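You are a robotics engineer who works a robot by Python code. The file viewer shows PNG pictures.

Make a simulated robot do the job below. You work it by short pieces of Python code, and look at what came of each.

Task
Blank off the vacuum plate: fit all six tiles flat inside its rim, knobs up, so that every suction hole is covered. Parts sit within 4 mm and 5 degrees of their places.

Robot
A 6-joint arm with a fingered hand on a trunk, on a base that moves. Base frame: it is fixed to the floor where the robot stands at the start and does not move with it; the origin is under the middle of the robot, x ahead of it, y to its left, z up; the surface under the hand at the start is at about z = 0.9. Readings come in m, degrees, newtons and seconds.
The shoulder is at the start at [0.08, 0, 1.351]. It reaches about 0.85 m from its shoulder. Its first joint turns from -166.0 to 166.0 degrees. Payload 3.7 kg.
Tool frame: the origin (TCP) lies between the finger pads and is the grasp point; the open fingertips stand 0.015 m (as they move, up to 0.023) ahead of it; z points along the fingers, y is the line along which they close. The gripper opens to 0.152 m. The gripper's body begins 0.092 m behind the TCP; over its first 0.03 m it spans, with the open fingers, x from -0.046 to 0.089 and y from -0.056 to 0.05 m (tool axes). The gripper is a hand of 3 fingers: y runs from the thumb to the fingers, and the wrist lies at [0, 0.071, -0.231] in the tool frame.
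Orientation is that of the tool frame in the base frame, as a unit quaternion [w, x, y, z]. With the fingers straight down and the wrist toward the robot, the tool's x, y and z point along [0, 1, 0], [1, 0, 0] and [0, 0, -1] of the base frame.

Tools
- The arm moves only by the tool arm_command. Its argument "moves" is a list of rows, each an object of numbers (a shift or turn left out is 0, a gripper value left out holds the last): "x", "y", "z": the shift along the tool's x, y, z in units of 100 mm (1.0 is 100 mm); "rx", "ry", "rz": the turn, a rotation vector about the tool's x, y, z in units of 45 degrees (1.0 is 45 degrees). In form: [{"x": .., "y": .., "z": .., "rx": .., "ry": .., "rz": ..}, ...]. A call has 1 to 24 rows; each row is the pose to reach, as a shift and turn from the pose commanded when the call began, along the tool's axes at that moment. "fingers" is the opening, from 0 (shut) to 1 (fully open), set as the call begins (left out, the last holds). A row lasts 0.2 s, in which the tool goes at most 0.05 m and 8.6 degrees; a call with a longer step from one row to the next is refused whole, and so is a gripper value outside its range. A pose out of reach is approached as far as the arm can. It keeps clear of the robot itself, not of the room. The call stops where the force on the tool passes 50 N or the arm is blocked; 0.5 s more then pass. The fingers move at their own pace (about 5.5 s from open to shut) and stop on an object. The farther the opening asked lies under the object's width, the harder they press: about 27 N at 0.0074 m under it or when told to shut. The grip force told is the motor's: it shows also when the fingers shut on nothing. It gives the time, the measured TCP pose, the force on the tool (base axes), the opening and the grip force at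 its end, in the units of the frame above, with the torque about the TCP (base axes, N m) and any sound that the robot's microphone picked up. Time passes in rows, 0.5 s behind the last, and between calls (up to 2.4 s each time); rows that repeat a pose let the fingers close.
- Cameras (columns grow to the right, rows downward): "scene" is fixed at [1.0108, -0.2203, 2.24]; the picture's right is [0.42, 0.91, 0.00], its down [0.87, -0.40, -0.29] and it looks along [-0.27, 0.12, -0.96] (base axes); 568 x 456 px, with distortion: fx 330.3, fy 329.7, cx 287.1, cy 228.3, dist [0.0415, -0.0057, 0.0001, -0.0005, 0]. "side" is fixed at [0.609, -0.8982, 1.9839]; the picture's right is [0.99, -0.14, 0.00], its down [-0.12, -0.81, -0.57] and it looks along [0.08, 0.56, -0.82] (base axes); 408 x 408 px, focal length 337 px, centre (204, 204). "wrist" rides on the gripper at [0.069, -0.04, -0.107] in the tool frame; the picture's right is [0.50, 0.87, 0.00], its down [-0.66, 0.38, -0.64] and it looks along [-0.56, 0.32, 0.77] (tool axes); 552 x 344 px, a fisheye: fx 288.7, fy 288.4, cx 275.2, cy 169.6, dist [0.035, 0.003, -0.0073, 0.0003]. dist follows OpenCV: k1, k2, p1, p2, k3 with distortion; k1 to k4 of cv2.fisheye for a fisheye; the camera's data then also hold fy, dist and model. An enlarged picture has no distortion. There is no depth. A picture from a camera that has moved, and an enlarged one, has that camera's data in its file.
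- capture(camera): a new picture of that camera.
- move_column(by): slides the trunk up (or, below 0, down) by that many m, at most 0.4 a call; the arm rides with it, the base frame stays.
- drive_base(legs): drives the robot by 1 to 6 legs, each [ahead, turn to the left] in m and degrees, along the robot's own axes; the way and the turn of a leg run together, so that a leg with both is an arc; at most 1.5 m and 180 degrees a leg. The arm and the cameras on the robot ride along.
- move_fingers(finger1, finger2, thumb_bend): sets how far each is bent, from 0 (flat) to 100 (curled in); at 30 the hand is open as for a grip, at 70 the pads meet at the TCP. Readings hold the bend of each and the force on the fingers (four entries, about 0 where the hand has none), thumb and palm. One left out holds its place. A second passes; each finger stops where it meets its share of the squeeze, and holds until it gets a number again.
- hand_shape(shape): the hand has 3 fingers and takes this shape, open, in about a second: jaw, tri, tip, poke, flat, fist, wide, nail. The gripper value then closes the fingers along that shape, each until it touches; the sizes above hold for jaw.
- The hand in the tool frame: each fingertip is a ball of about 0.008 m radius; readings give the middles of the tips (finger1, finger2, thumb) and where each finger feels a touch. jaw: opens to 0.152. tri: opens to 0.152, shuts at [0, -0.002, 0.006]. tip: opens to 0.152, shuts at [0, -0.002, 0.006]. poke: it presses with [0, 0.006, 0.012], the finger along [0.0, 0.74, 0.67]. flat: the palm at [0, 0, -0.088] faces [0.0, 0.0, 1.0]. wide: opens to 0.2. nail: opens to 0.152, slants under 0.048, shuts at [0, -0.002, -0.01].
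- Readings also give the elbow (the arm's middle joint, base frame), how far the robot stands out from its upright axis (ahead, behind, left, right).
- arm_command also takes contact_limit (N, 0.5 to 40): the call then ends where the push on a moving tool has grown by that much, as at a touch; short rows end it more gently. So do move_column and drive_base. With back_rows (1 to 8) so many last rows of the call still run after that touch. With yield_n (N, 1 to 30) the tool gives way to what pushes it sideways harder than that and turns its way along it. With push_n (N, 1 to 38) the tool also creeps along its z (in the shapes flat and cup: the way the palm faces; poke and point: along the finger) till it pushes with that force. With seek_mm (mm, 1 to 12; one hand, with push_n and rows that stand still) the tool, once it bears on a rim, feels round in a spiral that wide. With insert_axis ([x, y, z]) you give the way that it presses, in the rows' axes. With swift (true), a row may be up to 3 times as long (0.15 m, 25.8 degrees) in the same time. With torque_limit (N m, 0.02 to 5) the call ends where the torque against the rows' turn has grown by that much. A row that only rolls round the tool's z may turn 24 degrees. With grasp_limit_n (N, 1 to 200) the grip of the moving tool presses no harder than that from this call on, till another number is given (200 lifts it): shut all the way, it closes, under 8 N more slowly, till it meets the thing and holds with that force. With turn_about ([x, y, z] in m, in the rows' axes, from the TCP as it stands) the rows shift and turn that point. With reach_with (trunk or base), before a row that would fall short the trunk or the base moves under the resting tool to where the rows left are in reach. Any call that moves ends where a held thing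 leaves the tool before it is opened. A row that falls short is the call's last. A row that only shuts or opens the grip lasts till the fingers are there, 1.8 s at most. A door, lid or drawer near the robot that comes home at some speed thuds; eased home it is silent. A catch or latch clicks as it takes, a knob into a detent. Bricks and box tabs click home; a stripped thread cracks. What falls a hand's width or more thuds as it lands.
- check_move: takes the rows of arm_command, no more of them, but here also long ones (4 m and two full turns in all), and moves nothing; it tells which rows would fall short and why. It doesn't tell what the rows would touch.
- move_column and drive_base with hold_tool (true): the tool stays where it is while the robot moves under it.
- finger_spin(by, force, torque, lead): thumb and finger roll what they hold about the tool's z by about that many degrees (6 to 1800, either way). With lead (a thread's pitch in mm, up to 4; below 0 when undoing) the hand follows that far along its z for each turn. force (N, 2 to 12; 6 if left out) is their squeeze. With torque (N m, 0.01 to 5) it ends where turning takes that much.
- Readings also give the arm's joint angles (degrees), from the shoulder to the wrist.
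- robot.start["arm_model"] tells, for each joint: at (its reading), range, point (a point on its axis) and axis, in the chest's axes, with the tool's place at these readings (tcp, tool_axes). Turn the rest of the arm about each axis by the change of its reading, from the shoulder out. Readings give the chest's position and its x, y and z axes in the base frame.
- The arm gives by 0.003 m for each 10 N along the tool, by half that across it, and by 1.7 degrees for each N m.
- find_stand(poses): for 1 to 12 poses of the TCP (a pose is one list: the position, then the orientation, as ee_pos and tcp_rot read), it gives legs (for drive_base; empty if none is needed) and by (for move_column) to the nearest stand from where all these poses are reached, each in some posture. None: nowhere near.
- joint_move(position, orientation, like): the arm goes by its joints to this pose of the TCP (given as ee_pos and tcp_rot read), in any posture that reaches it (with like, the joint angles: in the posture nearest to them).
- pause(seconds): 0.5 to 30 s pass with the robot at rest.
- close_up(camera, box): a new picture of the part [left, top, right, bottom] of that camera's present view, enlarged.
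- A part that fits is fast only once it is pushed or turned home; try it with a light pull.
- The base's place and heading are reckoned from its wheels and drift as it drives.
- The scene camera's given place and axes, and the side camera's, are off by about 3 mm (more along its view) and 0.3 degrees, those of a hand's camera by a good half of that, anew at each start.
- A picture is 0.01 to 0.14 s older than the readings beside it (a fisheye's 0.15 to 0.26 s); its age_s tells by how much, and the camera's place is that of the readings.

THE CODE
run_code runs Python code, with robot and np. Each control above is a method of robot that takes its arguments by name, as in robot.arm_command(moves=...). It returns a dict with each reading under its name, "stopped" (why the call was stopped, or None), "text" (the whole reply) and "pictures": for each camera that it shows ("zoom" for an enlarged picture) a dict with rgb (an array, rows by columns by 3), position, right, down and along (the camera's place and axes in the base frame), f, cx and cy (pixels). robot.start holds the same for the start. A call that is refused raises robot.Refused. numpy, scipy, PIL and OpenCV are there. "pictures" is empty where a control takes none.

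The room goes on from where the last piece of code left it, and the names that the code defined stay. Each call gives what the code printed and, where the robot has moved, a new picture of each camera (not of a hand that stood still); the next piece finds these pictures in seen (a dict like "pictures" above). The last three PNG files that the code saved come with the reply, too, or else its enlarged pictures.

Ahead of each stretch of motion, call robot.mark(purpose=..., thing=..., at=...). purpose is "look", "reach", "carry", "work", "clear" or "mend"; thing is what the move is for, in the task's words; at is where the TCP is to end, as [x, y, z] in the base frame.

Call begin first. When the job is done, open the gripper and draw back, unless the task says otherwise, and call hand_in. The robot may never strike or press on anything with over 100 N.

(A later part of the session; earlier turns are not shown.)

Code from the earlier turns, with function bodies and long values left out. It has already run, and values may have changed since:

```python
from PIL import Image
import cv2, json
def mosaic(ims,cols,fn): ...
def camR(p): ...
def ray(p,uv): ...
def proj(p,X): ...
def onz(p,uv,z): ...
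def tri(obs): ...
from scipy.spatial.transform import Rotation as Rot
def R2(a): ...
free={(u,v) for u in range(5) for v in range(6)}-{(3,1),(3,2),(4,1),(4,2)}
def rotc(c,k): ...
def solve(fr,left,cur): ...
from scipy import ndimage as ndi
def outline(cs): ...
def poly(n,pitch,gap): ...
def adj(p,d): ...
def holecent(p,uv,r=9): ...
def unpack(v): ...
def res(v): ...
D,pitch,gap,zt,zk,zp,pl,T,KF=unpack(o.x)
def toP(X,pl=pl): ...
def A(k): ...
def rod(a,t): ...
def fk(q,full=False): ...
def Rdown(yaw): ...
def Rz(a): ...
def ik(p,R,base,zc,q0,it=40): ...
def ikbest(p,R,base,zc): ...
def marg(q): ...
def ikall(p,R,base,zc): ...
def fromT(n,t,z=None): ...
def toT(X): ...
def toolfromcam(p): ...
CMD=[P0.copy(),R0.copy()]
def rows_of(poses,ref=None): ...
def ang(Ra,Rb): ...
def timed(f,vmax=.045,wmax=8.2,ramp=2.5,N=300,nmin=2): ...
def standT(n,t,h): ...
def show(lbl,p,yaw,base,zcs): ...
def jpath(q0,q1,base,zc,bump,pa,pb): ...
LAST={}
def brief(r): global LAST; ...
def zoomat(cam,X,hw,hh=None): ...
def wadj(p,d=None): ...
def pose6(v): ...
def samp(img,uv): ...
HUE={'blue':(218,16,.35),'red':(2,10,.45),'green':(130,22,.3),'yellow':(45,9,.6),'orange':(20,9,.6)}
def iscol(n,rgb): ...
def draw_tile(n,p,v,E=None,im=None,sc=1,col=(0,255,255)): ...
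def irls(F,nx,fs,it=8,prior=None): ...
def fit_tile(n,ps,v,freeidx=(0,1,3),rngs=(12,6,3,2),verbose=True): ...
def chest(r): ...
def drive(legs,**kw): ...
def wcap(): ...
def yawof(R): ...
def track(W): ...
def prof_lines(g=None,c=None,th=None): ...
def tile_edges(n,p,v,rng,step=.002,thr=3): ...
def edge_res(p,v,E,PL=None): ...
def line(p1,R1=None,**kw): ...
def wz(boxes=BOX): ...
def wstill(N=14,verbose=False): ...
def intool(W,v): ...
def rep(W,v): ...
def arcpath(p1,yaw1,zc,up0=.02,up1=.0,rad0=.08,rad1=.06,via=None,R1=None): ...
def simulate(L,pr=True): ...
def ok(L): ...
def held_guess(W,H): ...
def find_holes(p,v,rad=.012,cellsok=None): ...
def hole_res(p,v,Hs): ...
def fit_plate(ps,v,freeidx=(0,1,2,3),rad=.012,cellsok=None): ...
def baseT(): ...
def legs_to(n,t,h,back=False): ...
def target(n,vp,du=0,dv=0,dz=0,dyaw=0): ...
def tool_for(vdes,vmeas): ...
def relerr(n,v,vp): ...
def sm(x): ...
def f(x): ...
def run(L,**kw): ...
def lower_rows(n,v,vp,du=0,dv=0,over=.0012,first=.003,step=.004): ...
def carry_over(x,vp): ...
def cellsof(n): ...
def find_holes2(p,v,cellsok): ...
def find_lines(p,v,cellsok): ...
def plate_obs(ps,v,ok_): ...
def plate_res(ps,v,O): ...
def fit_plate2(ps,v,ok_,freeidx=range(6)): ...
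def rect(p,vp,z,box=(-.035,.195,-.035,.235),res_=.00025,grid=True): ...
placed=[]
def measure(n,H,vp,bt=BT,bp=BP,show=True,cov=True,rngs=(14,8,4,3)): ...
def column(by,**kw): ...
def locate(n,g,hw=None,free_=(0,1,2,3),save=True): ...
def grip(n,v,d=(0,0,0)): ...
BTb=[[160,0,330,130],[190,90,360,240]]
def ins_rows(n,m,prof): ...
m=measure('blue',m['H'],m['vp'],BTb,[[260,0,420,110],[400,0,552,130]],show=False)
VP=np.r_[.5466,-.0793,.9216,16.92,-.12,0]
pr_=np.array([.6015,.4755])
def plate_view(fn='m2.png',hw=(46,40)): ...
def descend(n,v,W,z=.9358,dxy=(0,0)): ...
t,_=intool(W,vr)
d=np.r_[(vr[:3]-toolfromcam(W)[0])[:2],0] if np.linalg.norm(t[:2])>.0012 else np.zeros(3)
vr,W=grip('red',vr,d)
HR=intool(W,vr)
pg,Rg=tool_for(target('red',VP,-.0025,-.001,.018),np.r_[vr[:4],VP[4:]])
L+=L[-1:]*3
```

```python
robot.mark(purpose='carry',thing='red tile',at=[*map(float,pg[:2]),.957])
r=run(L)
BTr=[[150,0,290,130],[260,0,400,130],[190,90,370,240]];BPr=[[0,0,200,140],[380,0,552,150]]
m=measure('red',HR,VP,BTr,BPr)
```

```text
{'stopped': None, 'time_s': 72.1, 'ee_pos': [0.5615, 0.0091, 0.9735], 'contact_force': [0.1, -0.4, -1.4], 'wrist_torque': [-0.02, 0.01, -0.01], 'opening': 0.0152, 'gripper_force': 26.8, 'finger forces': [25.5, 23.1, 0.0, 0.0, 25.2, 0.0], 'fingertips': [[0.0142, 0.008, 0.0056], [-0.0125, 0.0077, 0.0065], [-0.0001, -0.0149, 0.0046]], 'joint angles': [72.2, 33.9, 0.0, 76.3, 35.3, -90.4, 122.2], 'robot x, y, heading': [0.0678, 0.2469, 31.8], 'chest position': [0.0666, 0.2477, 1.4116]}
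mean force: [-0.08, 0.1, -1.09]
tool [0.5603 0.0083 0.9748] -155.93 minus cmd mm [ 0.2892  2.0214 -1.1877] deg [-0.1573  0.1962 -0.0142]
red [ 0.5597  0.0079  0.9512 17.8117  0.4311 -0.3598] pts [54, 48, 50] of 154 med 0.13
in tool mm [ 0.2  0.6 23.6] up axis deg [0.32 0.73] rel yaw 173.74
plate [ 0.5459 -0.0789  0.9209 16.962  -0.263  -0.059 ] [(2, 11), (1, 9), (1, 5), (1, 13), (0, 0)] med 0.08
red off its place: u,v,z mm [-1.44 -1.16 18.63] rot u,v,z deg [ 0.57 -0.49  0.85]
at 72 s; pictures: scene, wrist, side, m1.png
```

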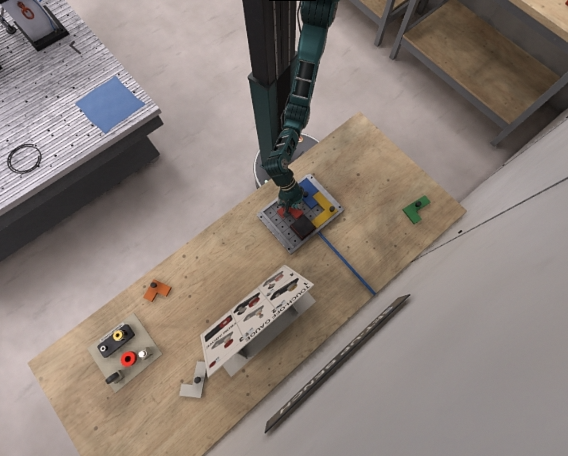

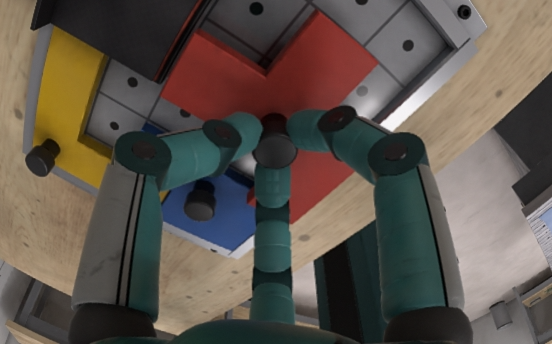

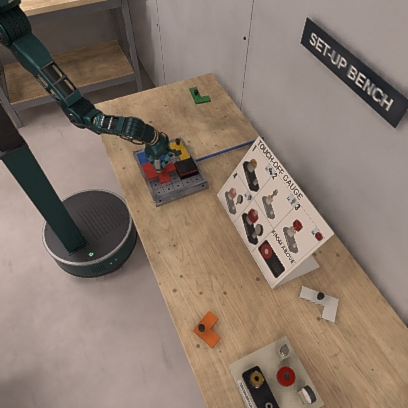

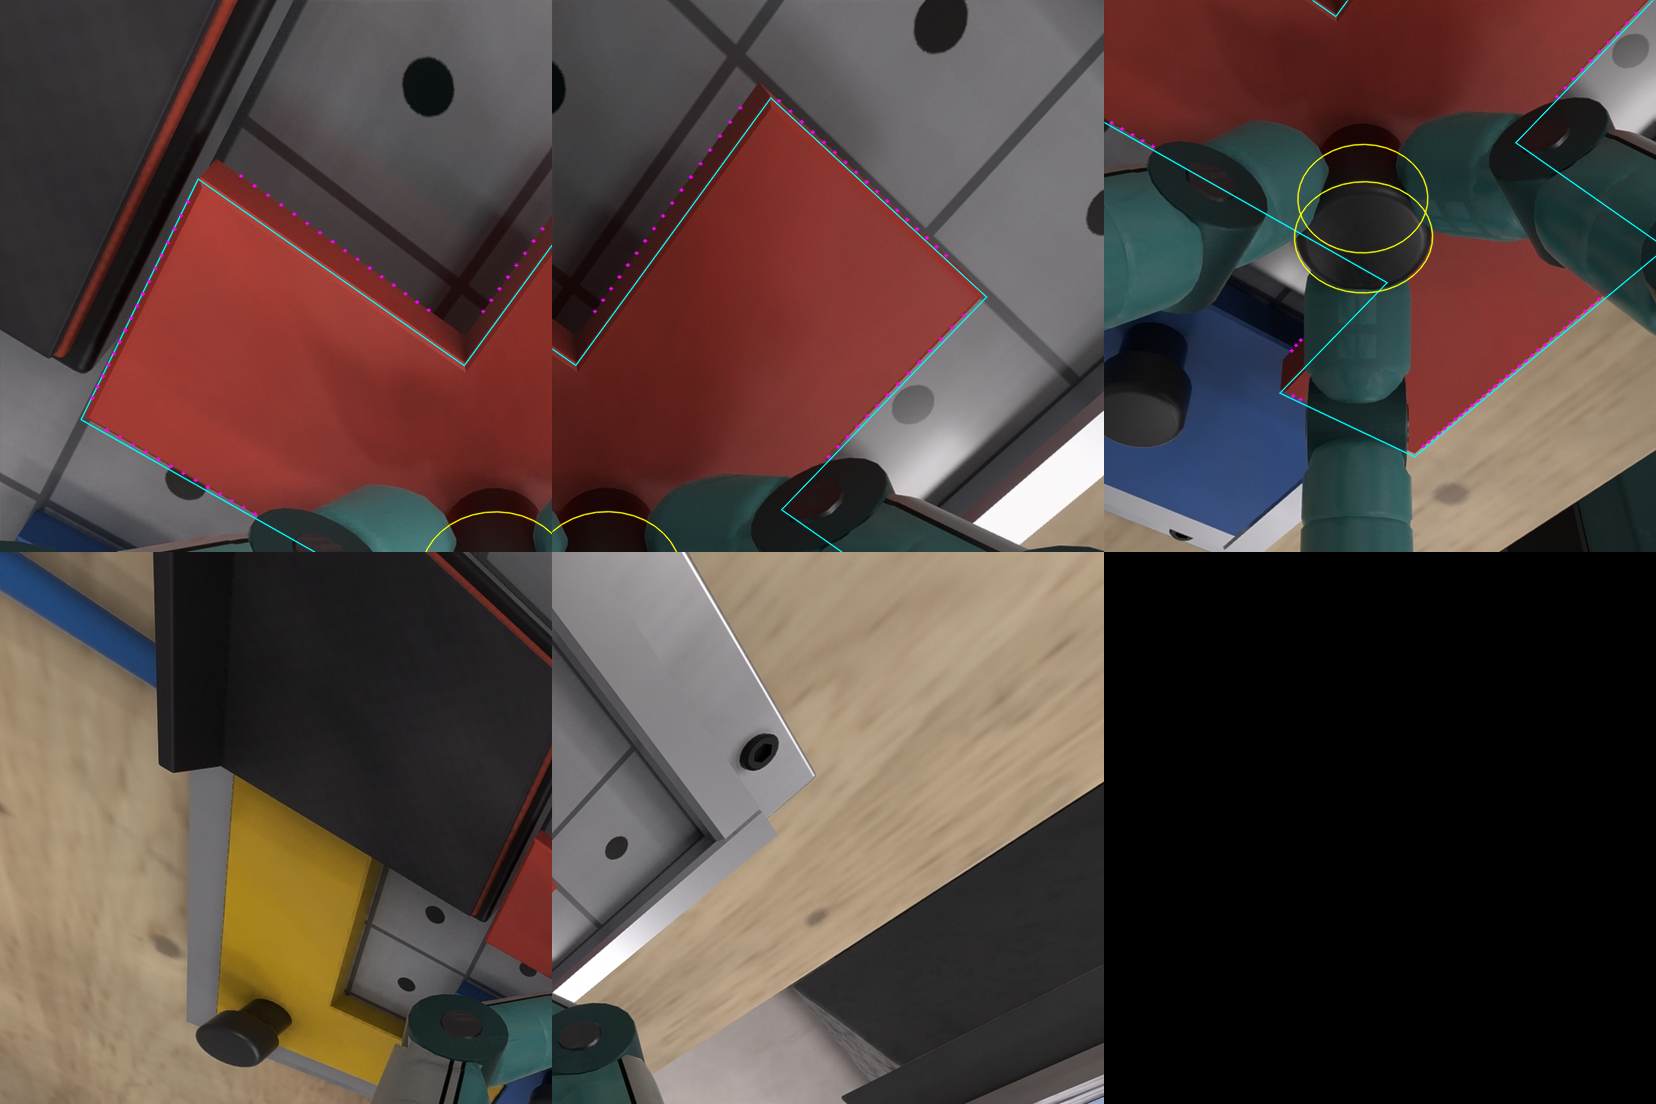

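```python
L=ins_rows('red',m,[(.3,-.6,15),(.7,-.4,10.5),(.7,-.2,6),(.2,.3,2),(-.6,.4,.6),(-.6,.4,-1.8)]);L+=L[-1:]*2
r=run(L,contact_limit=8)
m2=measure('red',m['H'],m['vp'],BTr,BPr)
```

```text
{'stopped': None, 'time_s': 73.9, 'ee_pos': [0.5612, 0.0081, 0.9554], 'contact_force': [0.6, -0.7, 2.2], 'wrist_torque': [0.0, -0.01, -0.01], 'opening': 0.0152, 'gripper_force': 26.8, 'finger forces': [26.3, 23.5, 0.0, 0.0, 26.5, 0.0], 'fingertips': [[0.0142, 0.008, 0.0056], [-0.0125, 0.0077, 0.0065], [0.0005, -0.0152, 0.0069]], 'joint angles': [71.8, 33.1, 0.0, 73.9, 34.7, -87.1, 120.7], 'robot x, y, heading': [0.0678, 0.2469, 31.8], 'chest position': [0.0667, 0.2478, 1.4117]}
mean force: [1.86, -0.17, 2.23]
tool [0.562  0.009  0.9565] -156.47 minus cmd mm [1.5156 0.788  1.0269] deg [ 0.0505 -0.0315  0.2961]
red [ 0.5615  0.0084  0.933  16.9238 -0.264  -0.0501] pts [55, 48, 49] of 152 med 0.1
in tool mm [ 0.1  0.6 23.5] up axis deg [0.23 0.43] rel yaw 173.4
plate [ 0.5472 -0.079   0.9217 16.9791 -0.2176 -0.0713] [(2, 10), (1, 12), (1, 4), (1, 10), (0, 0)] med 0.03
red off its place: u,v,z mm [-0.81 -0.61 -0.33] rot u,v,z deg [-0.04  0.03 -0.06]
at 74 s; pictures: scene, wrist, side, m1.png
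```

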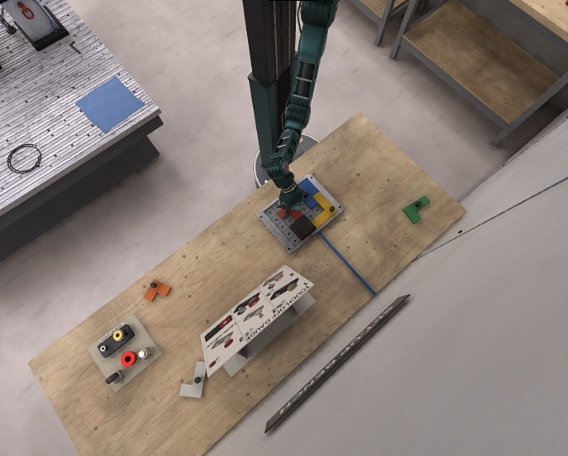

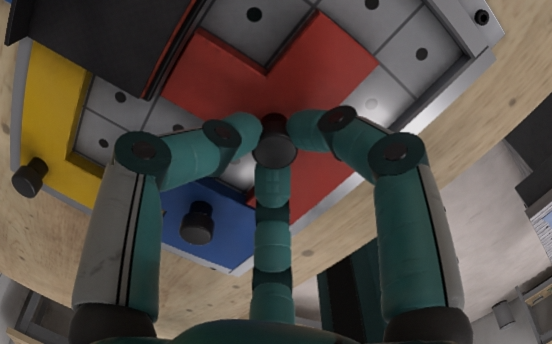

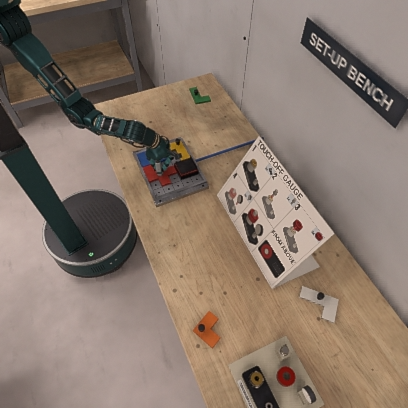

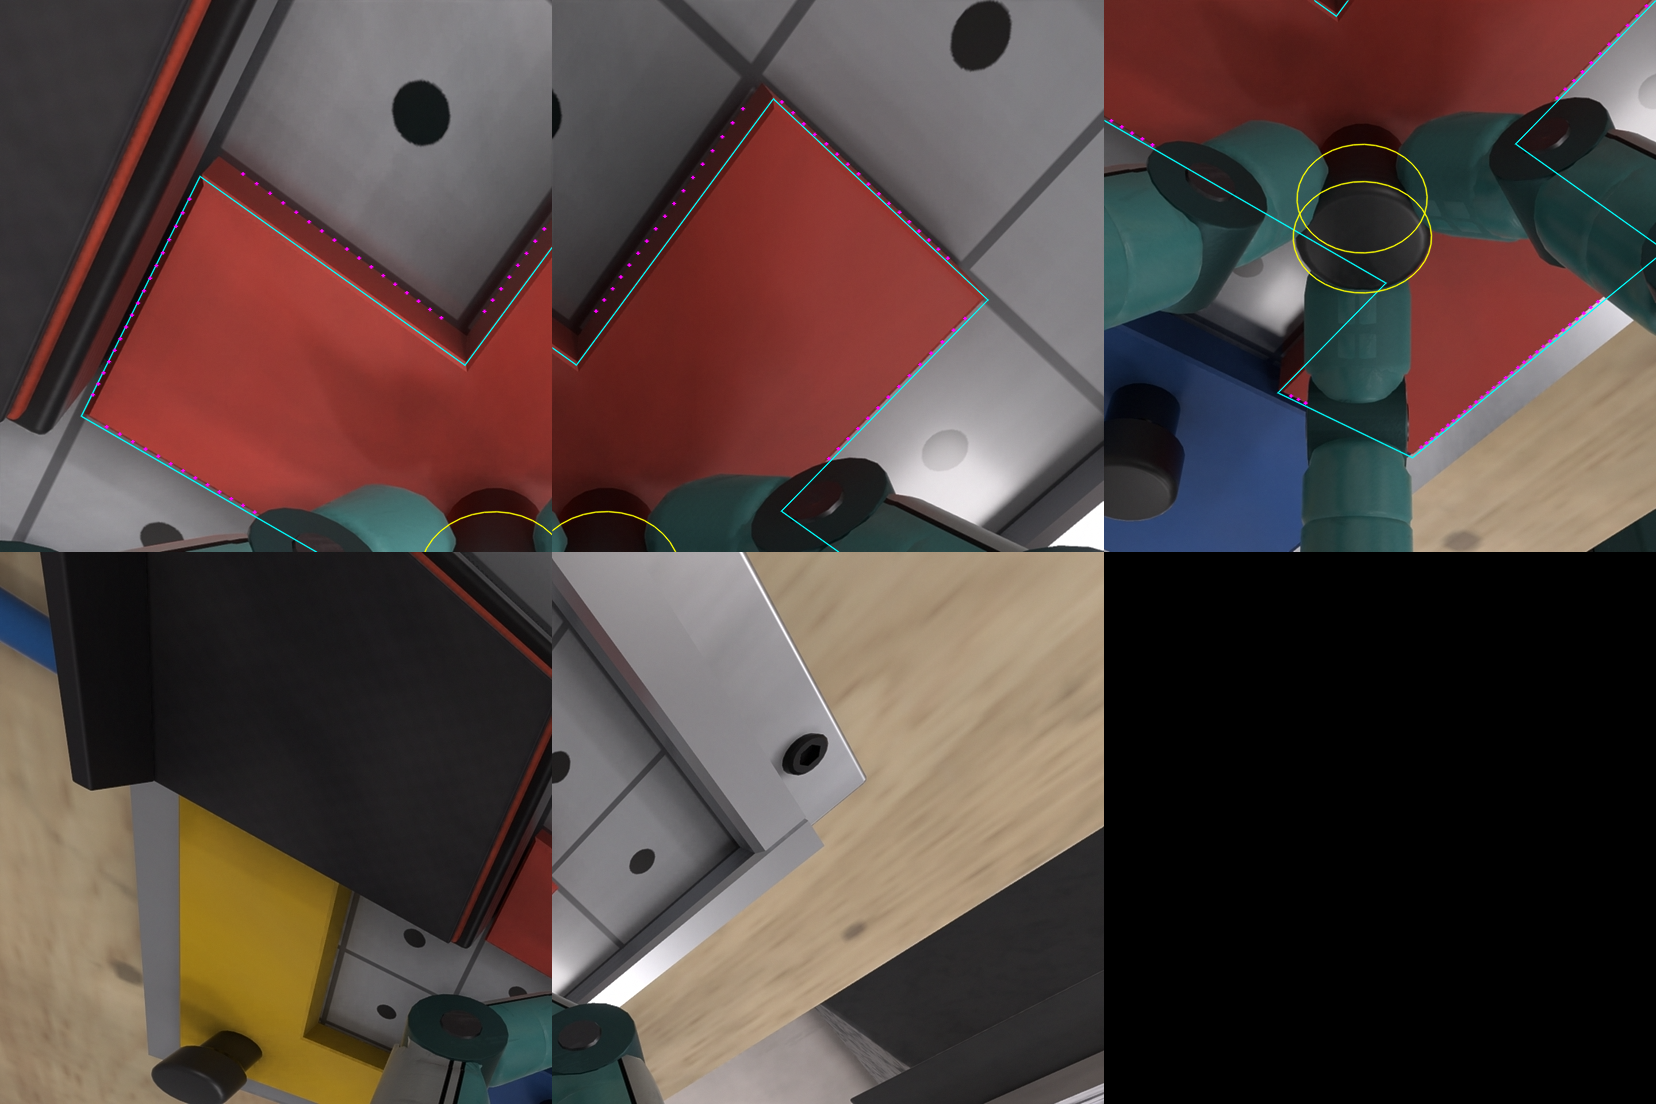

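```python
W=wcap();Ww=wadj(W);p,R=toolfromcam(W);e1=np.array([.866,.5,0]);nl=np.array([.5,-.866,0]);o_=R.T@(Ww['position']-p)
for lbl,pts in(('grip',[(338,118),(396,151),(356,113),(424,152)]),('33',[(355,111),(417,146)]),('42',[(366,107),(425,144)])):
    out=[]
    for uv in pts:
        d_=R.T@ray(Ww,uv)[0];k=(.0105-o_@nl)/(d_@nl);X=o_+k*d_;out.append((round(X@e1*1e3,1),round(X[2]*1e3,1)))
    print(lbl,out)
PT=np.array([.505,-.2406])
def tT(X,vp=None):
    vp=VP if vp is None else vp;return (np.array(X)[...,:2]-vp[:2])@R2(vp[3])+PT
def fT(n,t,vp=None):
    vp=VP if vp is None else vp;return R2(vp[3])@(np.array([n,t])-PT)+vp[:2]
def baseT():
    c,h=chest(LAST);return np.r_[tT(c),h-VP[3]]
print('base',baseT(),{n:tT(carry_over(T[n],VP)) for n in('green','white','orange')})
def emu(stand,zc,n,t,z,yaw):
    # pose that has, from the present stand, the geometry it would have from 'stand' (table frame)
    c,h=chest(LAST);d=R2(h-stand[2])@(np.array([n,t])-stand[:2]);return np.r_[c[:2]+d,z-zc+c[2]],Rdown(yaw+h-stand[2])
def test(lbl,stand,zc,n,t,zs,yaw):
    c,h=chest(LAST)
    for z in zs:
        P=emu(np.array(stand),zc,n,t,z,yaw);Q=ikbest(*P,(c[0],c[1],h),c[2]);fs=robot.find_stand(poses=[[*map(float,P[0]),*map(float,np.roll(Rot.from_matrix(P[1]).as_quat(),1))]])
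        print(lbl,z,[np.round(q) for q in Q],fs.get('legs'),fs.get('by'))
test('G place',(.09,-.24,-93),1.335,.585,-.1206,(.957,1.01),-69)
test('W pick',(.132,-.79,-35),1.26,.834,-.847,(.936,.97),-136.6)
test('W place',(.09,-.26,-93),1.38,.625,-.2406,(.957,1.02),90)
test('O pick',(.09,-.26,-93),1.38,.446,-.781,(.936,1.0),75)
test('O place',(.09,-.26,-93),1.38,.505,-.2406,(.957,1.0),140)
```

```text
grip [(np.float64(34.6), np.float64(-13.4)), (np.float64(47.8), np.float64(-42.9)), (np.float64(41.5), np.float64(-15.4)), (np.float64(54.7), np.float64(-47.9))]
33 [(np.float64(41.5), np.float64(-13.8)), (np.float64(53.9), np.float64(-44.5))]
42 [(np.float64(45.9), np.float64(-14.4)), (np.float64(56.2), np.float64(-45.1))]
base [ 0.1411  0.212  14.8977] {'green': array([0.8811, 0.2584]), 'white': array([ 0.8339, -0.8475]), 'orange': array([ 0.4455, -0.781 ])}
G place 0.957 [array([-107.,   49.,   59.,   42., -108.,   97.])] [[0.0, 71.6], [0.2372, 0.0], [0.0, -71.6]] 0.0
G place 1.01 [array([-107.,   52.,   64.,   44., -114.,  103.])] None None
W pick 0.936 [array([-29.,  65.,  36.,  30., -75., 130.])] [[0.0, 71.6], [0.2372, 0.0], [0.0, -71.6]] 0.0
W pick 0.97 [array([-29.,  67.,  40.,  30., -80., 133.])] [[0.0, 71.6], [0.2372, 0.0], [0.0, -86.6]] 0.0
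W place 0.957 [array([-110.,   56.,   35.,  -39., -102.,  -77.])] [[0.0, -26.6], [-0.1677, 0.0], [0.0, 26.6]] 0.0
W place 1.02 [array([-110.,   56.,   48.,  -41., -112.,  -86.])] [[0.0, -18.4], [-0.2372, 0.0], [0.0, 18.4]] 0.0
O pick 0.936 [array([ -48.,   45.,   53.,  -35.,  -78., -118.])] [[0.0, -90.0], [-0.15, 0.0], [0.0, 90.0]] 0.0
O pick 1.0 [array([ -48.,   47.,   63.,  -34.,  -88., -125.])] [[0.0, -90.0], [-0.075, 0.0], [0.0, 90.0]] -0.1
O place 0.957 [array([-115.,   21.,  102.,  -35.,  -99., -132.])] [] 0.0
O place 1.0 [array([-115.,   24.,  107.,  -36., -106., -137.])] [] 0.0
at 74 s; pictures: scene, wrist, side
```

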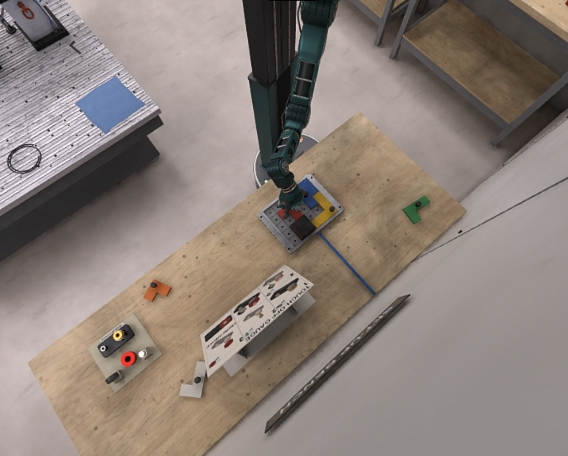

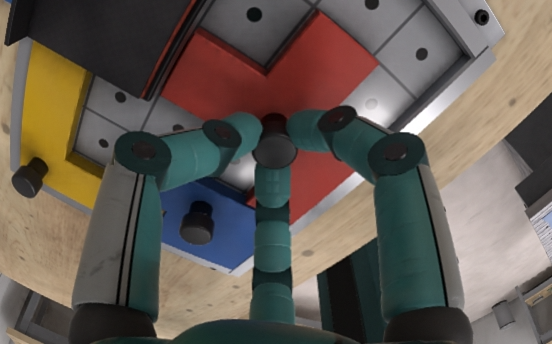

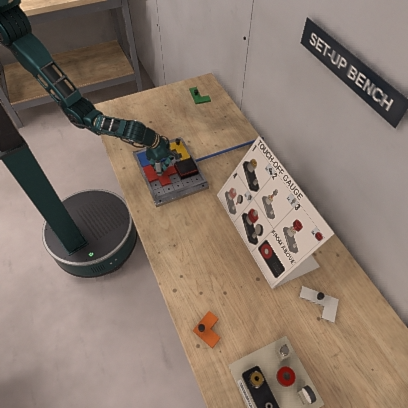

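```python
placed.append('red')
vg=carry_over(T['green'],VP);vg[:2]+=[-.0005,0];print(vg)
def polyf(pts,R1,rad=.05,hrot=None):
    # polyline from the commanded pose through pts with rounded corners; the turn follows the horizontal way
    P=[CMD[0].copy()]+[np.array(p,float) for p in pts];Ra=CMD[1].copy();rv=Rot.from_matrix(R1@Ra.T).as_rotvec();u=np.linspace(0,1,25)[:,None];Q=[P[0][None]]
    for a,b,c in zip(P,P[1:],P[2:]):
        la,lc=np.linalg.norm(a-b),np.linalg.norm(c-b);A_=b+(a-b)*min(rad/la,.5);C_=b+(c-b)*min(rad/lc,.5);Q.append((1-u)**2*A_+2*u*(1-u)*b+u*u*C_)
    Q=np.concatenate(Q+[P[-1][None]]);cs=np.r_[0,np.cumsum(np.linalg.norm(np.diff(Q,axis=0),axis=1)+1e-9)];cs/=cs[-1]
    hs=np.r_[0,np.cumsum(np.linalg.norm(np.diff(Q[:,:2],axis=0),axis=1)+1e-9)];hs/=hs[-1]
    return lambda x:(np.array([np.interp(x,cs,Q[:,i]) for i in range(3)]),Rot.from_rotvec(rv*np.interp(x,cs,hs)).as_matrix()@Ra)
L=[(CMD[0].copy(),CMD[1].copy())]+timed(polyf([CMD[0]+[0,0,.045],[*vg[:2],.966+.14]],Rdown(-150)),vmax=.045);simulate(L);ok(L)
simulate(L+[(np.r_[vg[:2],.934+.14],Rdown(-150))],False)[-1]
print(simulate(L+[(np.r_[vg[:2]+.002,.934+.14],Rdown(-150))],False)[-1]);ok(L+[(np.r_[vg[:2]+.002,.934+.14],Rdown(-150))])
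robot.mark(purpose='reach',thing='green tile',at=[*map(float,vg[:2]),.936])
r=run(L,fingers=.27)
vg2,W=locate('green',vg);track(W)
_=plate_view('pv2.png')
```

```text
[0.7607 0.5076 0.913  8.8871 0.     0.    ]
[0.5605 0.0082 0.9555] -156.8 [ 72.  33.  74.  35. -87. 121.] 0.0
[0.5605 0.0082 0.9641] -156.8 [ 72.  33.  76.  34. -88. 122.] 0.0
[0.5618 0.0115 0.9891] -156.7 [ 72.  34.  80.  34. -92. 125.] 0.0
[0.5757 0.0463 1.0084] -156.3 [ 67.  33.  85.  33. -94. 130.] 0.0
[0.5914 0.0853 1.0168] -155.7 [ 62.  33.  88.  31. -94. 135.] 0.0
[0.6071 0.1244 1.0251] -155.2 [ 57.  33.  90.  29. -94. 139.] 0.0
[0.6228 0.1635 1.0333] -154.7 [ 52.  33.  91.  27. -94. 144.] 0.0
[0.6384 0.2026 1.0416] -154.1 [ 47.  34.  91.  24. -93. 148.] 0.0
[0.6541 0.2417 1.0498] -153.6 [ 42.  36.  89.  22. -91. 151.] 0.0
[0.6698 0.2808 1.0581] -153.1 [ 37.  39.  87.  20. -90. 154.] 0.0
[0.6855 0.3199 1.0664] -152.5 [ 32.  41.  83.  17. -88. 157.] 0.0
[0.7011 0.359  1.0746] -152.0 [ 28.  45.  77.  15. -85. 160.] 0.0
[0.7168 0.3981 1.0829] -151.5 [ 24.  49.  71.  13. -82. 162.] 0.0
[0.7325 0.4372 1.0911] -151.0 [ 20.  54.  62.  11. -77. 164.] 0.1
[0.7482 0.4763 1.0994] -150.4 [ 16.  61.  49.  10. -71. 166.] 0.0
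[0.7576 0.4997 1.1043] -150.1 [ 15.  66.  38.   9. -65. 166.] 0.0
[0.7607 0.5076 1.106 ] -150.0 [ 14.  68.  33.   9. -63. 167.] 0.1
every row is in reach
[ 13.8354  70.3454  21.7269   9.6509 -53.0999 164.9044]
every row is in reach
{'stopped': None, 'time_s': 79.2, 'ee_pos': [0.7618, 0.5072, 1.1055], 'contact_force': [0.3, -0.5, 0.4], 'wrist_torque': [-0.03, 0.0, 0.01], 'opening': 0.0416, 'gripper_force': 0.1, 'finger forces': [0.0, 0.0, 0.1, 0.1, 0.0, 0.0], 'fingertips': [[0.0251, 0.0141, 0.0061], [-0.0253, 0.0147, 0.0057], [0.0006, -0.0283, 0.0053]], 'joint angles': [14.0, 70.0, 0.0, 29.8, 9.0, -60.8, 166.3], 'robot x, y, heading': [0.0678, 0.2469, 31.8], 'chest position': [0.0664, 0.2479, 1.4116]}
green [0.7615 0.5097 0.9133 8.8517 0.     0.    ] pts [115] of 115 med 0.05
in tool mm [ -1.6  -2.6 193.3] up axis deg [-0.09  0.17] rel yaw 159.0
tool [0.7607 0.5071 1.1066] -150.15 minus cmd mm [ 0.0126 -0.514   0.6031] deg [-0.0107  0.1891 -0.1478]
at 79 s; pictures: scene, wrist, side, m1.png, pv2.png
```

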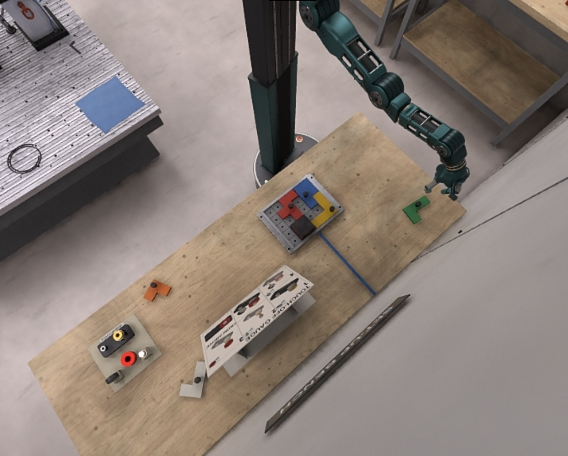

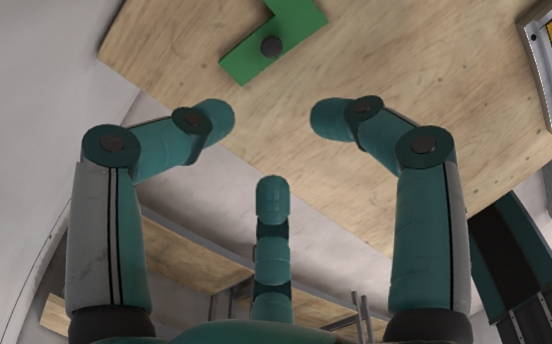

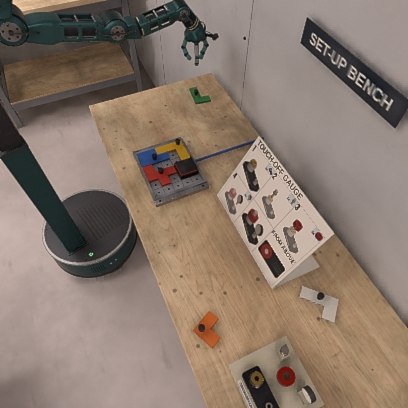

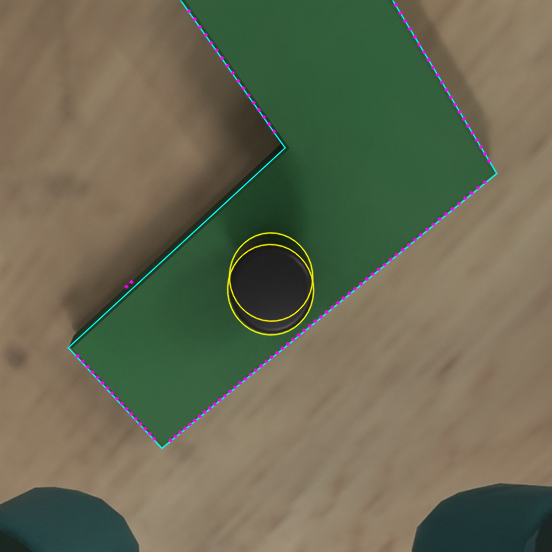

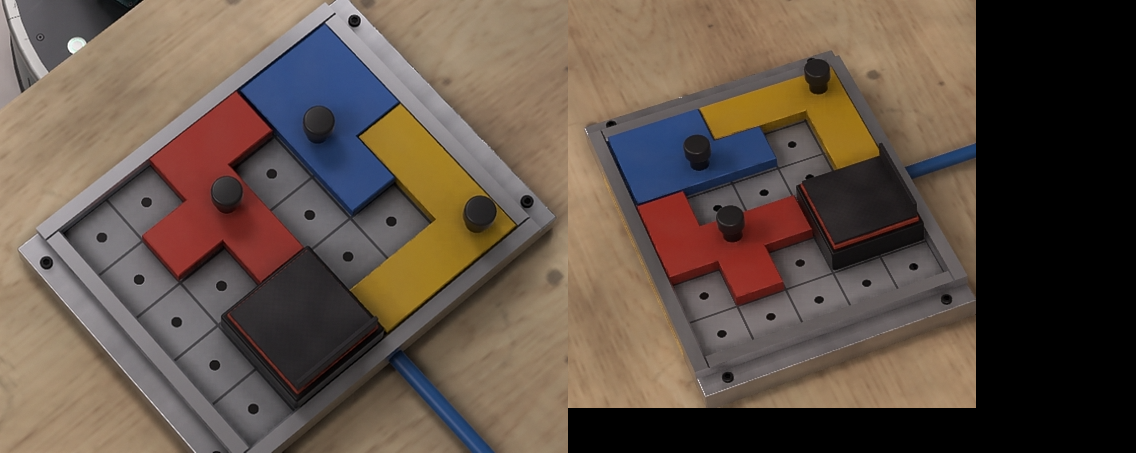

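```python
r=column(-.15)
vg2,W=locate('green',np.r_[vg2[:2],.912,vg2[3:]]);track(W)
p,R=toolfromcam(W);Lx=line(CMD[0]+np.r_[vg2[:2],.9355]-p,vmax=.02);simulate(Lx);ok(Lx)
```

```text
{'stopped': None, 'time_s': 81.5, 'ee_pos': [0.7614, 0.506, 0.957], 'contact_force': [-0.3, 0.6, -0.1], 'wrist_torque': [-0.04, 0.02, -0.03], 'opening': 0.0416, 'gripper_force': 0.0, 'finger forces': [0.0, 0.1, 0.0, 0.1, 0.1, 0.1], 'fingertips': [[0.0251, 0.0141, 0.0061], [-0.0253, 0.0147, 0.0057], [0.0006, -0.0283, 0.0053]], 'joint angles': [14.1, 69.8, 0.0, 30.0, 9.2, -60.8, 166.2], 'robot x, y, heading': [0.0678, 0.2469, 31.8], 'chest position': [0.0651, 0.2467, 1.2614]}
green [0.7602 0.5076 0.9118 8.8536 0.     0.    ] pts [118] of 120 med 0.13
in tool mm [-1.9  1.8 44.3] up axis deg [-0.15  0.15] rel yaw 158.95
tool [0.7629 0.5068 0.9561] -150.09 minus cmd mm [ 2.1505 -0.7505  0.2672] deg [ 0.0574  0.2029 -0.0952]
[0.7604 0.5077 0.9532] -150.0 [ 14.  69.  31.   9. -61. 166.] 0.0
[0.7594 0.508  0.9455] -150.0 [ 14.  68.  31.   9. -60. 166.] 0.1
[0.7584 0.5083 0.9378] -150.0 [ 14.  68.  30.   9. -59. 166.] 0.1
[0.7581 0.5084 0.9352] -150.0 [ 14.  68.  30.   9. -59. 166.] 0.0
every row is in reach
at 82 s; pictures: scene, wrist, side, m1.png
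```

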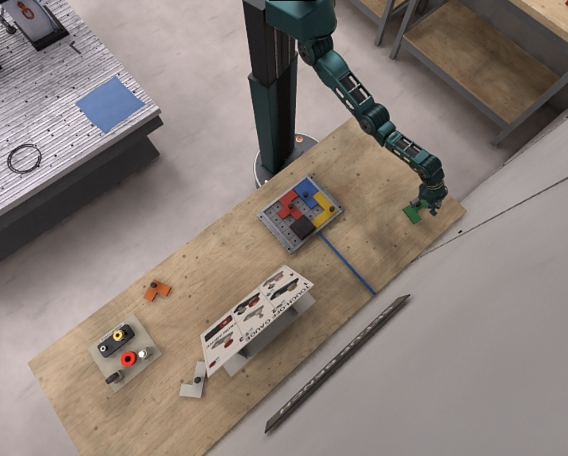

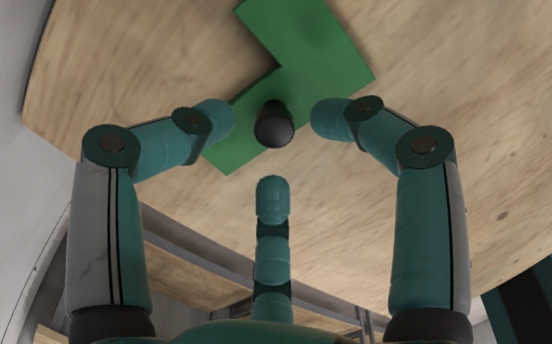

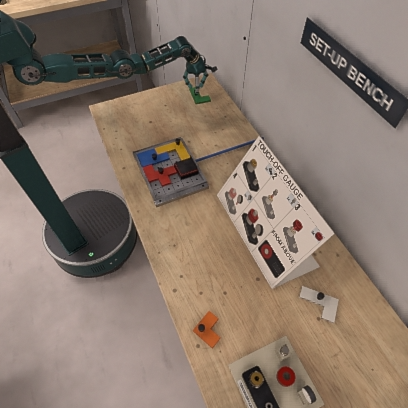

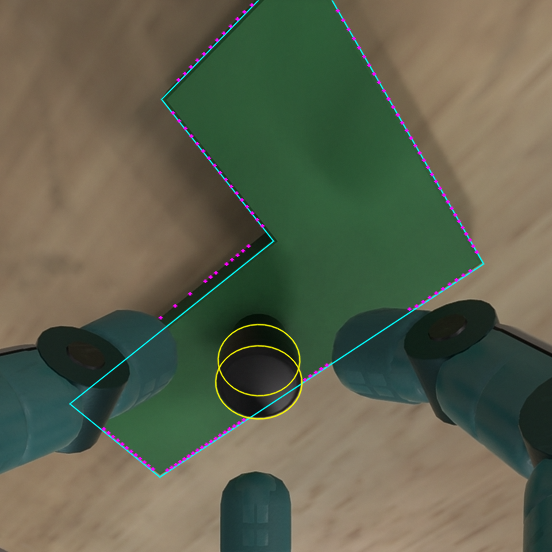

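```python
def iscol(n,rgb):
    h=cv2.cvtColor(np.float32(rgb).reshape(-1,1,3)/255,cv2.COLOR_RGB2HSV).reshape(np.shape(rgb))
    if n=='white': return (h[...,1]<.17)&(h[...,2]>.5)
    c,w_,sm=HUE[n];return (np.abs((h[...,0]-c+180)%360-180)<w_)&(h[...,1]>sm)&(h[...,2]>(.06 if n=='green' else .12))
HUE['green']=(122,30,.3)
r=run(Lx,fingers=.22)
vg2,W=locate('green',vg2);t,_=intool(W,vg2);assert np.linalg.norm(t[:2])<.004 and .020<t[2]<.028
d=np.r_[(vg2[:3]-toolfromcam(W)[0])[:2],0] if np.linalg.norm(t[:2])>.0015 else np.zeros(3)
vg2,W=grip('green',vg2,d);HG=intool(W,vg2)
robot.mark(purpose='carry',thing='green tile',at=[*map(float,target('green',VP)[:2]),.957])
r=column(.08)
L=line(np.r_[fT(.635,.31),CMD[0][2]],Rdown(-122+VP[3]),vmax=.04);simulate(L);ok(L)
b=baseT();print(b)
for h in(-20,-60,-96.5):
    c_,h_=chest(LAST);print(h,[np.round(q) for q in ikbest(*L[-1],(c_[0],c_[1],h+VP[3]),c_[2])])
```

```text
{'stopped': None, 'time_s': 82.8, 'ee_pos': [0.759, 0.5077, 0.9346], 'contact_force': [-0.4, 0.2, 0.2], 'wrist_torque': [-0.07, 0.02, -0.02], 'opening': 0.0342, 'gripper_force': 0.1, 'finger forces': [0.0, 0.0, 0.0, 0.1, 0.1, 0.0], 'fingertips': [[0.024, 0.0139, 0.0068], [-0.0216, 0.0127, 0.0059], [0.0001, -0.0266, 0.0065]], 'joint angles': [13.9, 67.8, 0.0, 29.8, 9.2, -58.8, 166.0], 'robot x, y, heading': [0.0678, 0.2469, 31.8], 'chest position': [0.0657, 0.2472, 1.2603]}
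green [0.76   0.5079 0.9104 8.6055 0.     0.    ] pts [111] of 111 med 0.14
in tool mm [-0.  -1.7 24.7] up axis deg [-0.19  0.22] rel yaw 158.74
{'stopped': None, 'time_s': 84.1, 'ee_pos': [0.7583, 0.5069, 0.9339], 'contact_force': [0.5, -0.7, 0.1], 'wrist_torque': [0.07, 0.02, 0.01], 'opening': 0.0164, 'gripper_force': 19.6, 'finger forces': [17.2, 17.0, 0.1, 0.0, 17.5, 0.0], 'fingertips': [[0.0152, 0.0092, 0.0048], [-0.0121, 0.0076, 0.0061], [-0.0009, -0.0156, 0.0059]], 'joint angles': [13.9, 68.1, 0.0, 29.2, 9.3, -58.3, 166.0], 'robot x, y, heading': [0.0678, 0.2469, 31.8], 'chest position': [0.0656, 0.247, 1.2603]}
mean force: [-0.09, 0.25, 0.18]
green [0.7587 0.5074 0.9131 9.5021 0.     0.    ] pts [109] of 109 med 0.13
in tool mm [ 0.6  0.7 21.7] up axis deg [-0.17  0.14] rel yaw 159.67
{'stopped': None, 'time_s': 85.7, 'ee_pos': [0.7591, 0.5088, 1.0126], 'contact_force': [0.1, -0.6, -1.0], 'wrist_torque': [-0.01, -0.04, 0.03], 'opening': 0.0163, 'gripper_force': 27.5, 'finger forces': [24.6, 23.7, 0.1, 0.1, 25.5, 0.0], 'fingertips': [[0.0149, 0.0079, 0.0053], [-0.0135, 0.0071, 0.0064], [-0.0003, -0.0151, 0.0052]], 'joint angles': [13.9, 68.2, 0.0, 29.1, 9.3, -58.3, 166.0], 'robot x, y, heading': [0.0678, 0.2469, 31.8], 'chest position': [0.0657, 0.2473, 1.341]}
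[0.7519 0.5086 1.0159] -148.6 [ 14.  65.  37.  10. -63. 165.] 0.1
[0.7293 0.5064 1.0159] -144.6 [ 14.  58.  52.  12. -72. 163.] 0.0
[0.6916 0.5027 1.0159] -137.7 [ 14.  51.  68.  15. -82. 159.] 0.0
[0.6539 0.4991 1.0159] -130.9 [ 14.  45.  81.  19. -90. 155.] 0.0
[0.6162 0.4955 1.0159] -124.1 [ 13.  40.  91.  23. -97. 152.] 0.0
[0.5786 0.4918 1.0159] -117.3 [  13.   36.  100.   27. -103.  150.] 0.0
[0.5409 0.4882 1.0159] -110.5 [  13.   32.  108.   32. -109.  148.] 0.0
[0.5183 0.486  1.0159] -106.4 [  12.   29.  113.   34. -112.  148.] 0.0
[0.5107 0.4853 1.0159] -105.1 [  12.   29.  114.   35. -113.  147.] 0.1
every row is in reach
[ 0.14    0.2118 14.8977]
-20 [array([ -30.,   30.,  112.,   31., -110.,  151.])]
-60 [array([ -74.,   35.,  101.,   27., -103.,  151.])]
-96.5 [array([-111.,   42.,   87.,   27.,  -97.,  147.])]
at 86 s; pictures: scene, wrist, side, m1.png
```

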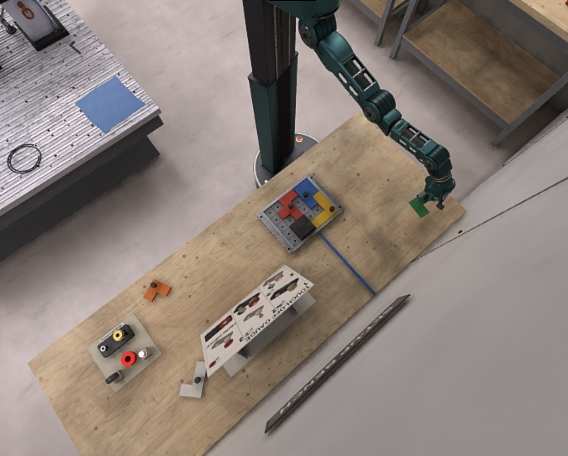

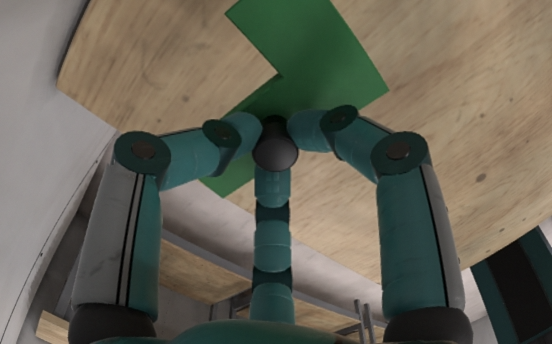

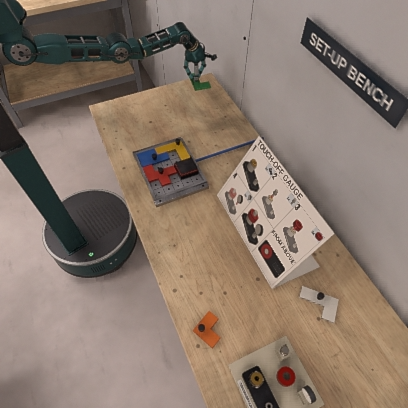

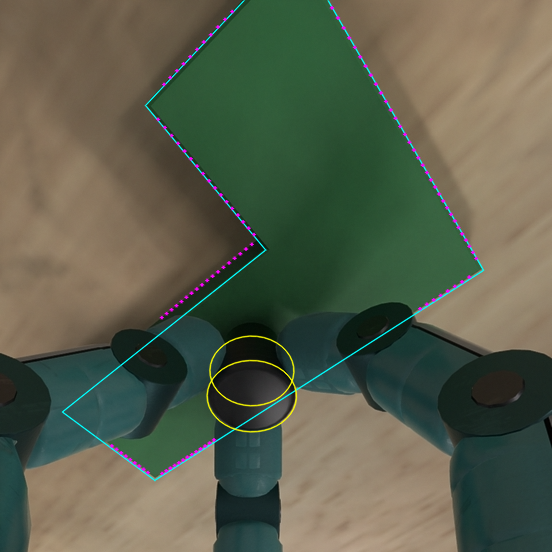

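```python
print(LAST['stands out'])
a=robot.close_up(camera='side',box=[20,165,160,290])['pictures']['zoom'];b=robot.close_up(camera='scene',box=[200,0,420,190])['pictures']['zoom']
mosaic([a['rgb'],b['rgb']],2,'m1.png')
```

```text
[0.79, 0.268, 0.304, 0.304]
at 86 s; pictures: m1.png
```

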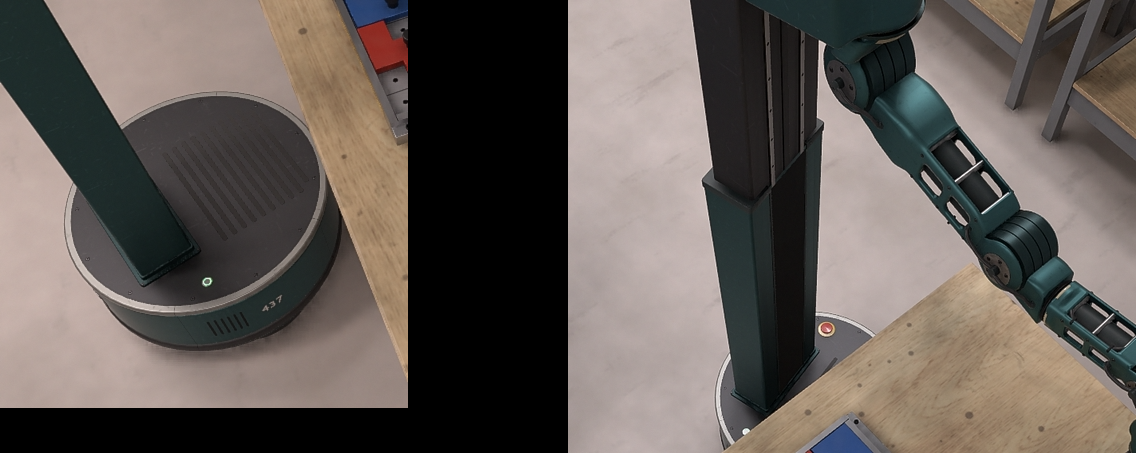

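```python
L=line(np.r_[fT(.605,.34),CMD[0][2]],Rdown(-130+VP[3]),vmax=.04);print(np.round(simulate(L,False)[-1]));ok(L)
r=run(L)
r=drive([[-.07,-106.5]],hold_tool=True);print(baseT());assert r['stopped'] is None
W=wcap();CMD[0],CMD[1]=toolfromcam(W);print(tT(CMD[0]),CMD[0][2],yawof(CMD[1])-VP[3])
```

```text
[   6.   25.  122.   27. -112.  157.]
every row is in reach
{'stopped': None, 'time_s': 88.1, 'ee_pos': [0.4717, 0.5042, 1.0121], 'contact_force': [0.8, -0.2, -0.6], 'wrist_torque': [-0.05, 0.05, 0.02], 'opening': 0.0161, 'gripper_force': 26.6, 'finger forces': [25.0, 24.1, 0.1, 0.1, 25.6, 0.1], 'fingertips': [[0.0149, 0.0079, 0.0053], [-0.0135, 0.0071, 0.0064], [-0.0003, -0.0151, 0.0052]], 'joint angles': [6.3, 24.2, 0.0, 122.6, 27.8, -111.9, 157.1], 'robot x, y, heading': [0.0678, 0.2469, 31.8], 'chest position': [0.0656, 0.2473, 1.3408]}
{'stopped': None, 'time_s': 103.9, 'ee_pos': [0.4767, 0.4921, 1.0127], 'contact_force': [0.0, 0.5, -1.5], 'wrist_torque': [-0.01, 0.01, 0.02], 'opening': 0.0167, 'gripper_force': 26.7, 'finger forces': [26.0, 22.9, 0.0, 0.1, 25.6, 0.0], 'fingertips': [[0.0142, 0.0077, 0.0054], [-0.0129, 0.0079, 0.0064], [-0.0003, -0.0151, 0.0052]], 'joint angles': [-105.4, 42.0, 0.0, 86.1, 22.6, -93.7, 152.3], 'robot x, y, heading': [0.0053, 0.2724, -76.1], 'chest position': [0.0072, 0.2685, 1.3401]}
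[  0.0902   0.2491 -93.1575]
[0.6033 0.3265] 1.0134827093226217 -131.6254041465865
at 104 s; pictures: scene, wrist, side
```

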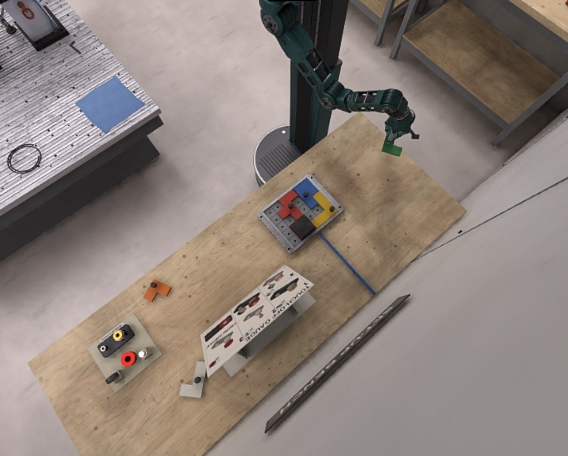

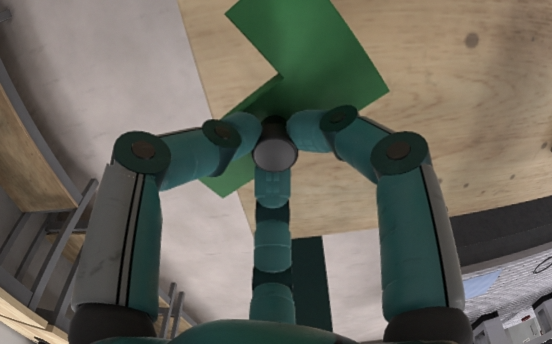

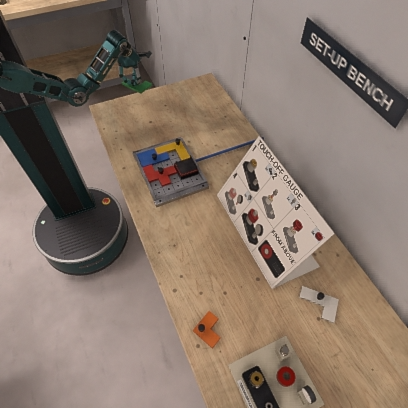

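```python
Ww=wadj(W);g=ndi.gaussian_filter(W['rgb'].astype(float),(1,1,0));chm=(g[...,0]-g[...,2])/g.sum(2)
pts=[]
for y in(5,20,40,60,80,100):
    x0=int(178+y*.31);d=np.gradient(chm[y,x0-15:x0+15]);pts.append((x0-15+d.argmax(),y))
for x in(300,315,335,350,370,470,500,530,545):
    y0=int(np.interp(x,[255,380,470,552],[237,227,213,198]));d=np.gradient(chm[y0-8:y0+8,x]);pts.append((x,y0-8+d.argmin()))
X=tT(onz(Ww,pts,.9003));print(np.c_[pts,X])
a=np.polyfit(X[6:,1],X[6:,0],1);print(np.degrees(np.arctan(a[0])),a[1])
vg3,_=fit_tile('green',[Ww],held_guess(W,HG),range(6),(5,3,2));rep(W,vg3)
```

```text
[[178.       5.       0.6699   0.3855]
 [182.      20.       0.6578   0.3862]
 [188.      40.       0.6412   0.3867]
 [194.      60.       0.6241   0.3874]
 [200.      80.       0.6061   0.3883]
 [206.     100.       0.5872   0.3893]
 [300.     240.       0.3762   0.3394]
 [315.     238.       0.3763   0.3199]
 [335.     233.       0.381    0.2937]
 [350.     231.       0.3804   0.2744]
 [370.     228.       0.38     0.2483]
 [470.     214.       0.3679   0.1006]
 [500.     208.       0.3652   0.0465]
 [530.     202.       0.3605  -0.0167]
 [545.     198.       0.3599  -0.0515]]
3.0321949361421785 0.36278690595810525
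green [ 0.4753  0.491   0.9918 44.7078  0.943   0.3022] pts [91] of 92 med 0.06
in tool mm [ 0.2  0.9 21.7] up axis deg [0.52 0.76] rel yaw 159.41
at 104 s; pictures: none, as the robot has not moved
```

```python
c_,h_=chest(LAST)
def vp_from_base(n,t,h):
    c_,h_=chest(LAST);a=h_-h;return np.r_[c_[:2]+R2(a)@(PT-[n,t]),.9215,a,0,0]
VPg=vp_from_base(.086,.236,-90.4)
r=drive([[.515,0]]);assert r['stopped'] is None
W=wcap();track(W)
def draw_plate(p,vp,sc=2):
    im=cv2.resize(p['rgb'],None,fx=sc,fy=sc,interpolation=cv2.INTER_CUBIC)
    for n in placed: im=draw_tile(n,p,target(n,vp),im=im,sc=sc)
    t,R=pose6(vp)
    for c in free:
        uv=(proj(p,t+R@[c[0]*.04,c[1]*.04,0])[0]+.5)*sc;cv2.circle(im,tuple(np.clip(uv,-999,3000).astype(int).tolist()),3,(255,0,255),-1)
    return im
Image.fromarray(draw_plate(wadj(W),VPg)).save('m1.png')
```

```text
{'stopped': None, 'time_s': 107.5, 'ee_pos': [0.599, -0.0134, 1.0124], 'contact_force': [-0.3, -0.2, -1.1], 'wrist_torque': [0.0, 0.02, 0.02], 'opening': 0.0161, 'gripper_force': 26.7, 'finger forces': [25.9, 22.5, 0.1, 0.1, 24.7, 0.1], 'fingertips': [[0.0142, 0.0077, 0.0054], [-0.0129, 0.0079, 0.0064], [0.0, -0.0151, 0.0062]], 'joint angles': [-105.4, 42.0, 0.0, 86.1, 22.6, -93.7, 152.3], 'robot x, y, heading': [0.1318, -0.2326, -76.3], 'chest position': [0.1309, -0.2364, 1.3394]}
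tool [ 0.5991 -0.0134  1.0138] -114.53 minus cmd mm [ 0.1488 -1.0732  1.009 ] deg [0.0552 0.0117 0.0906]
at 107 s; pictures: scene, wrist, side, m1.png
```

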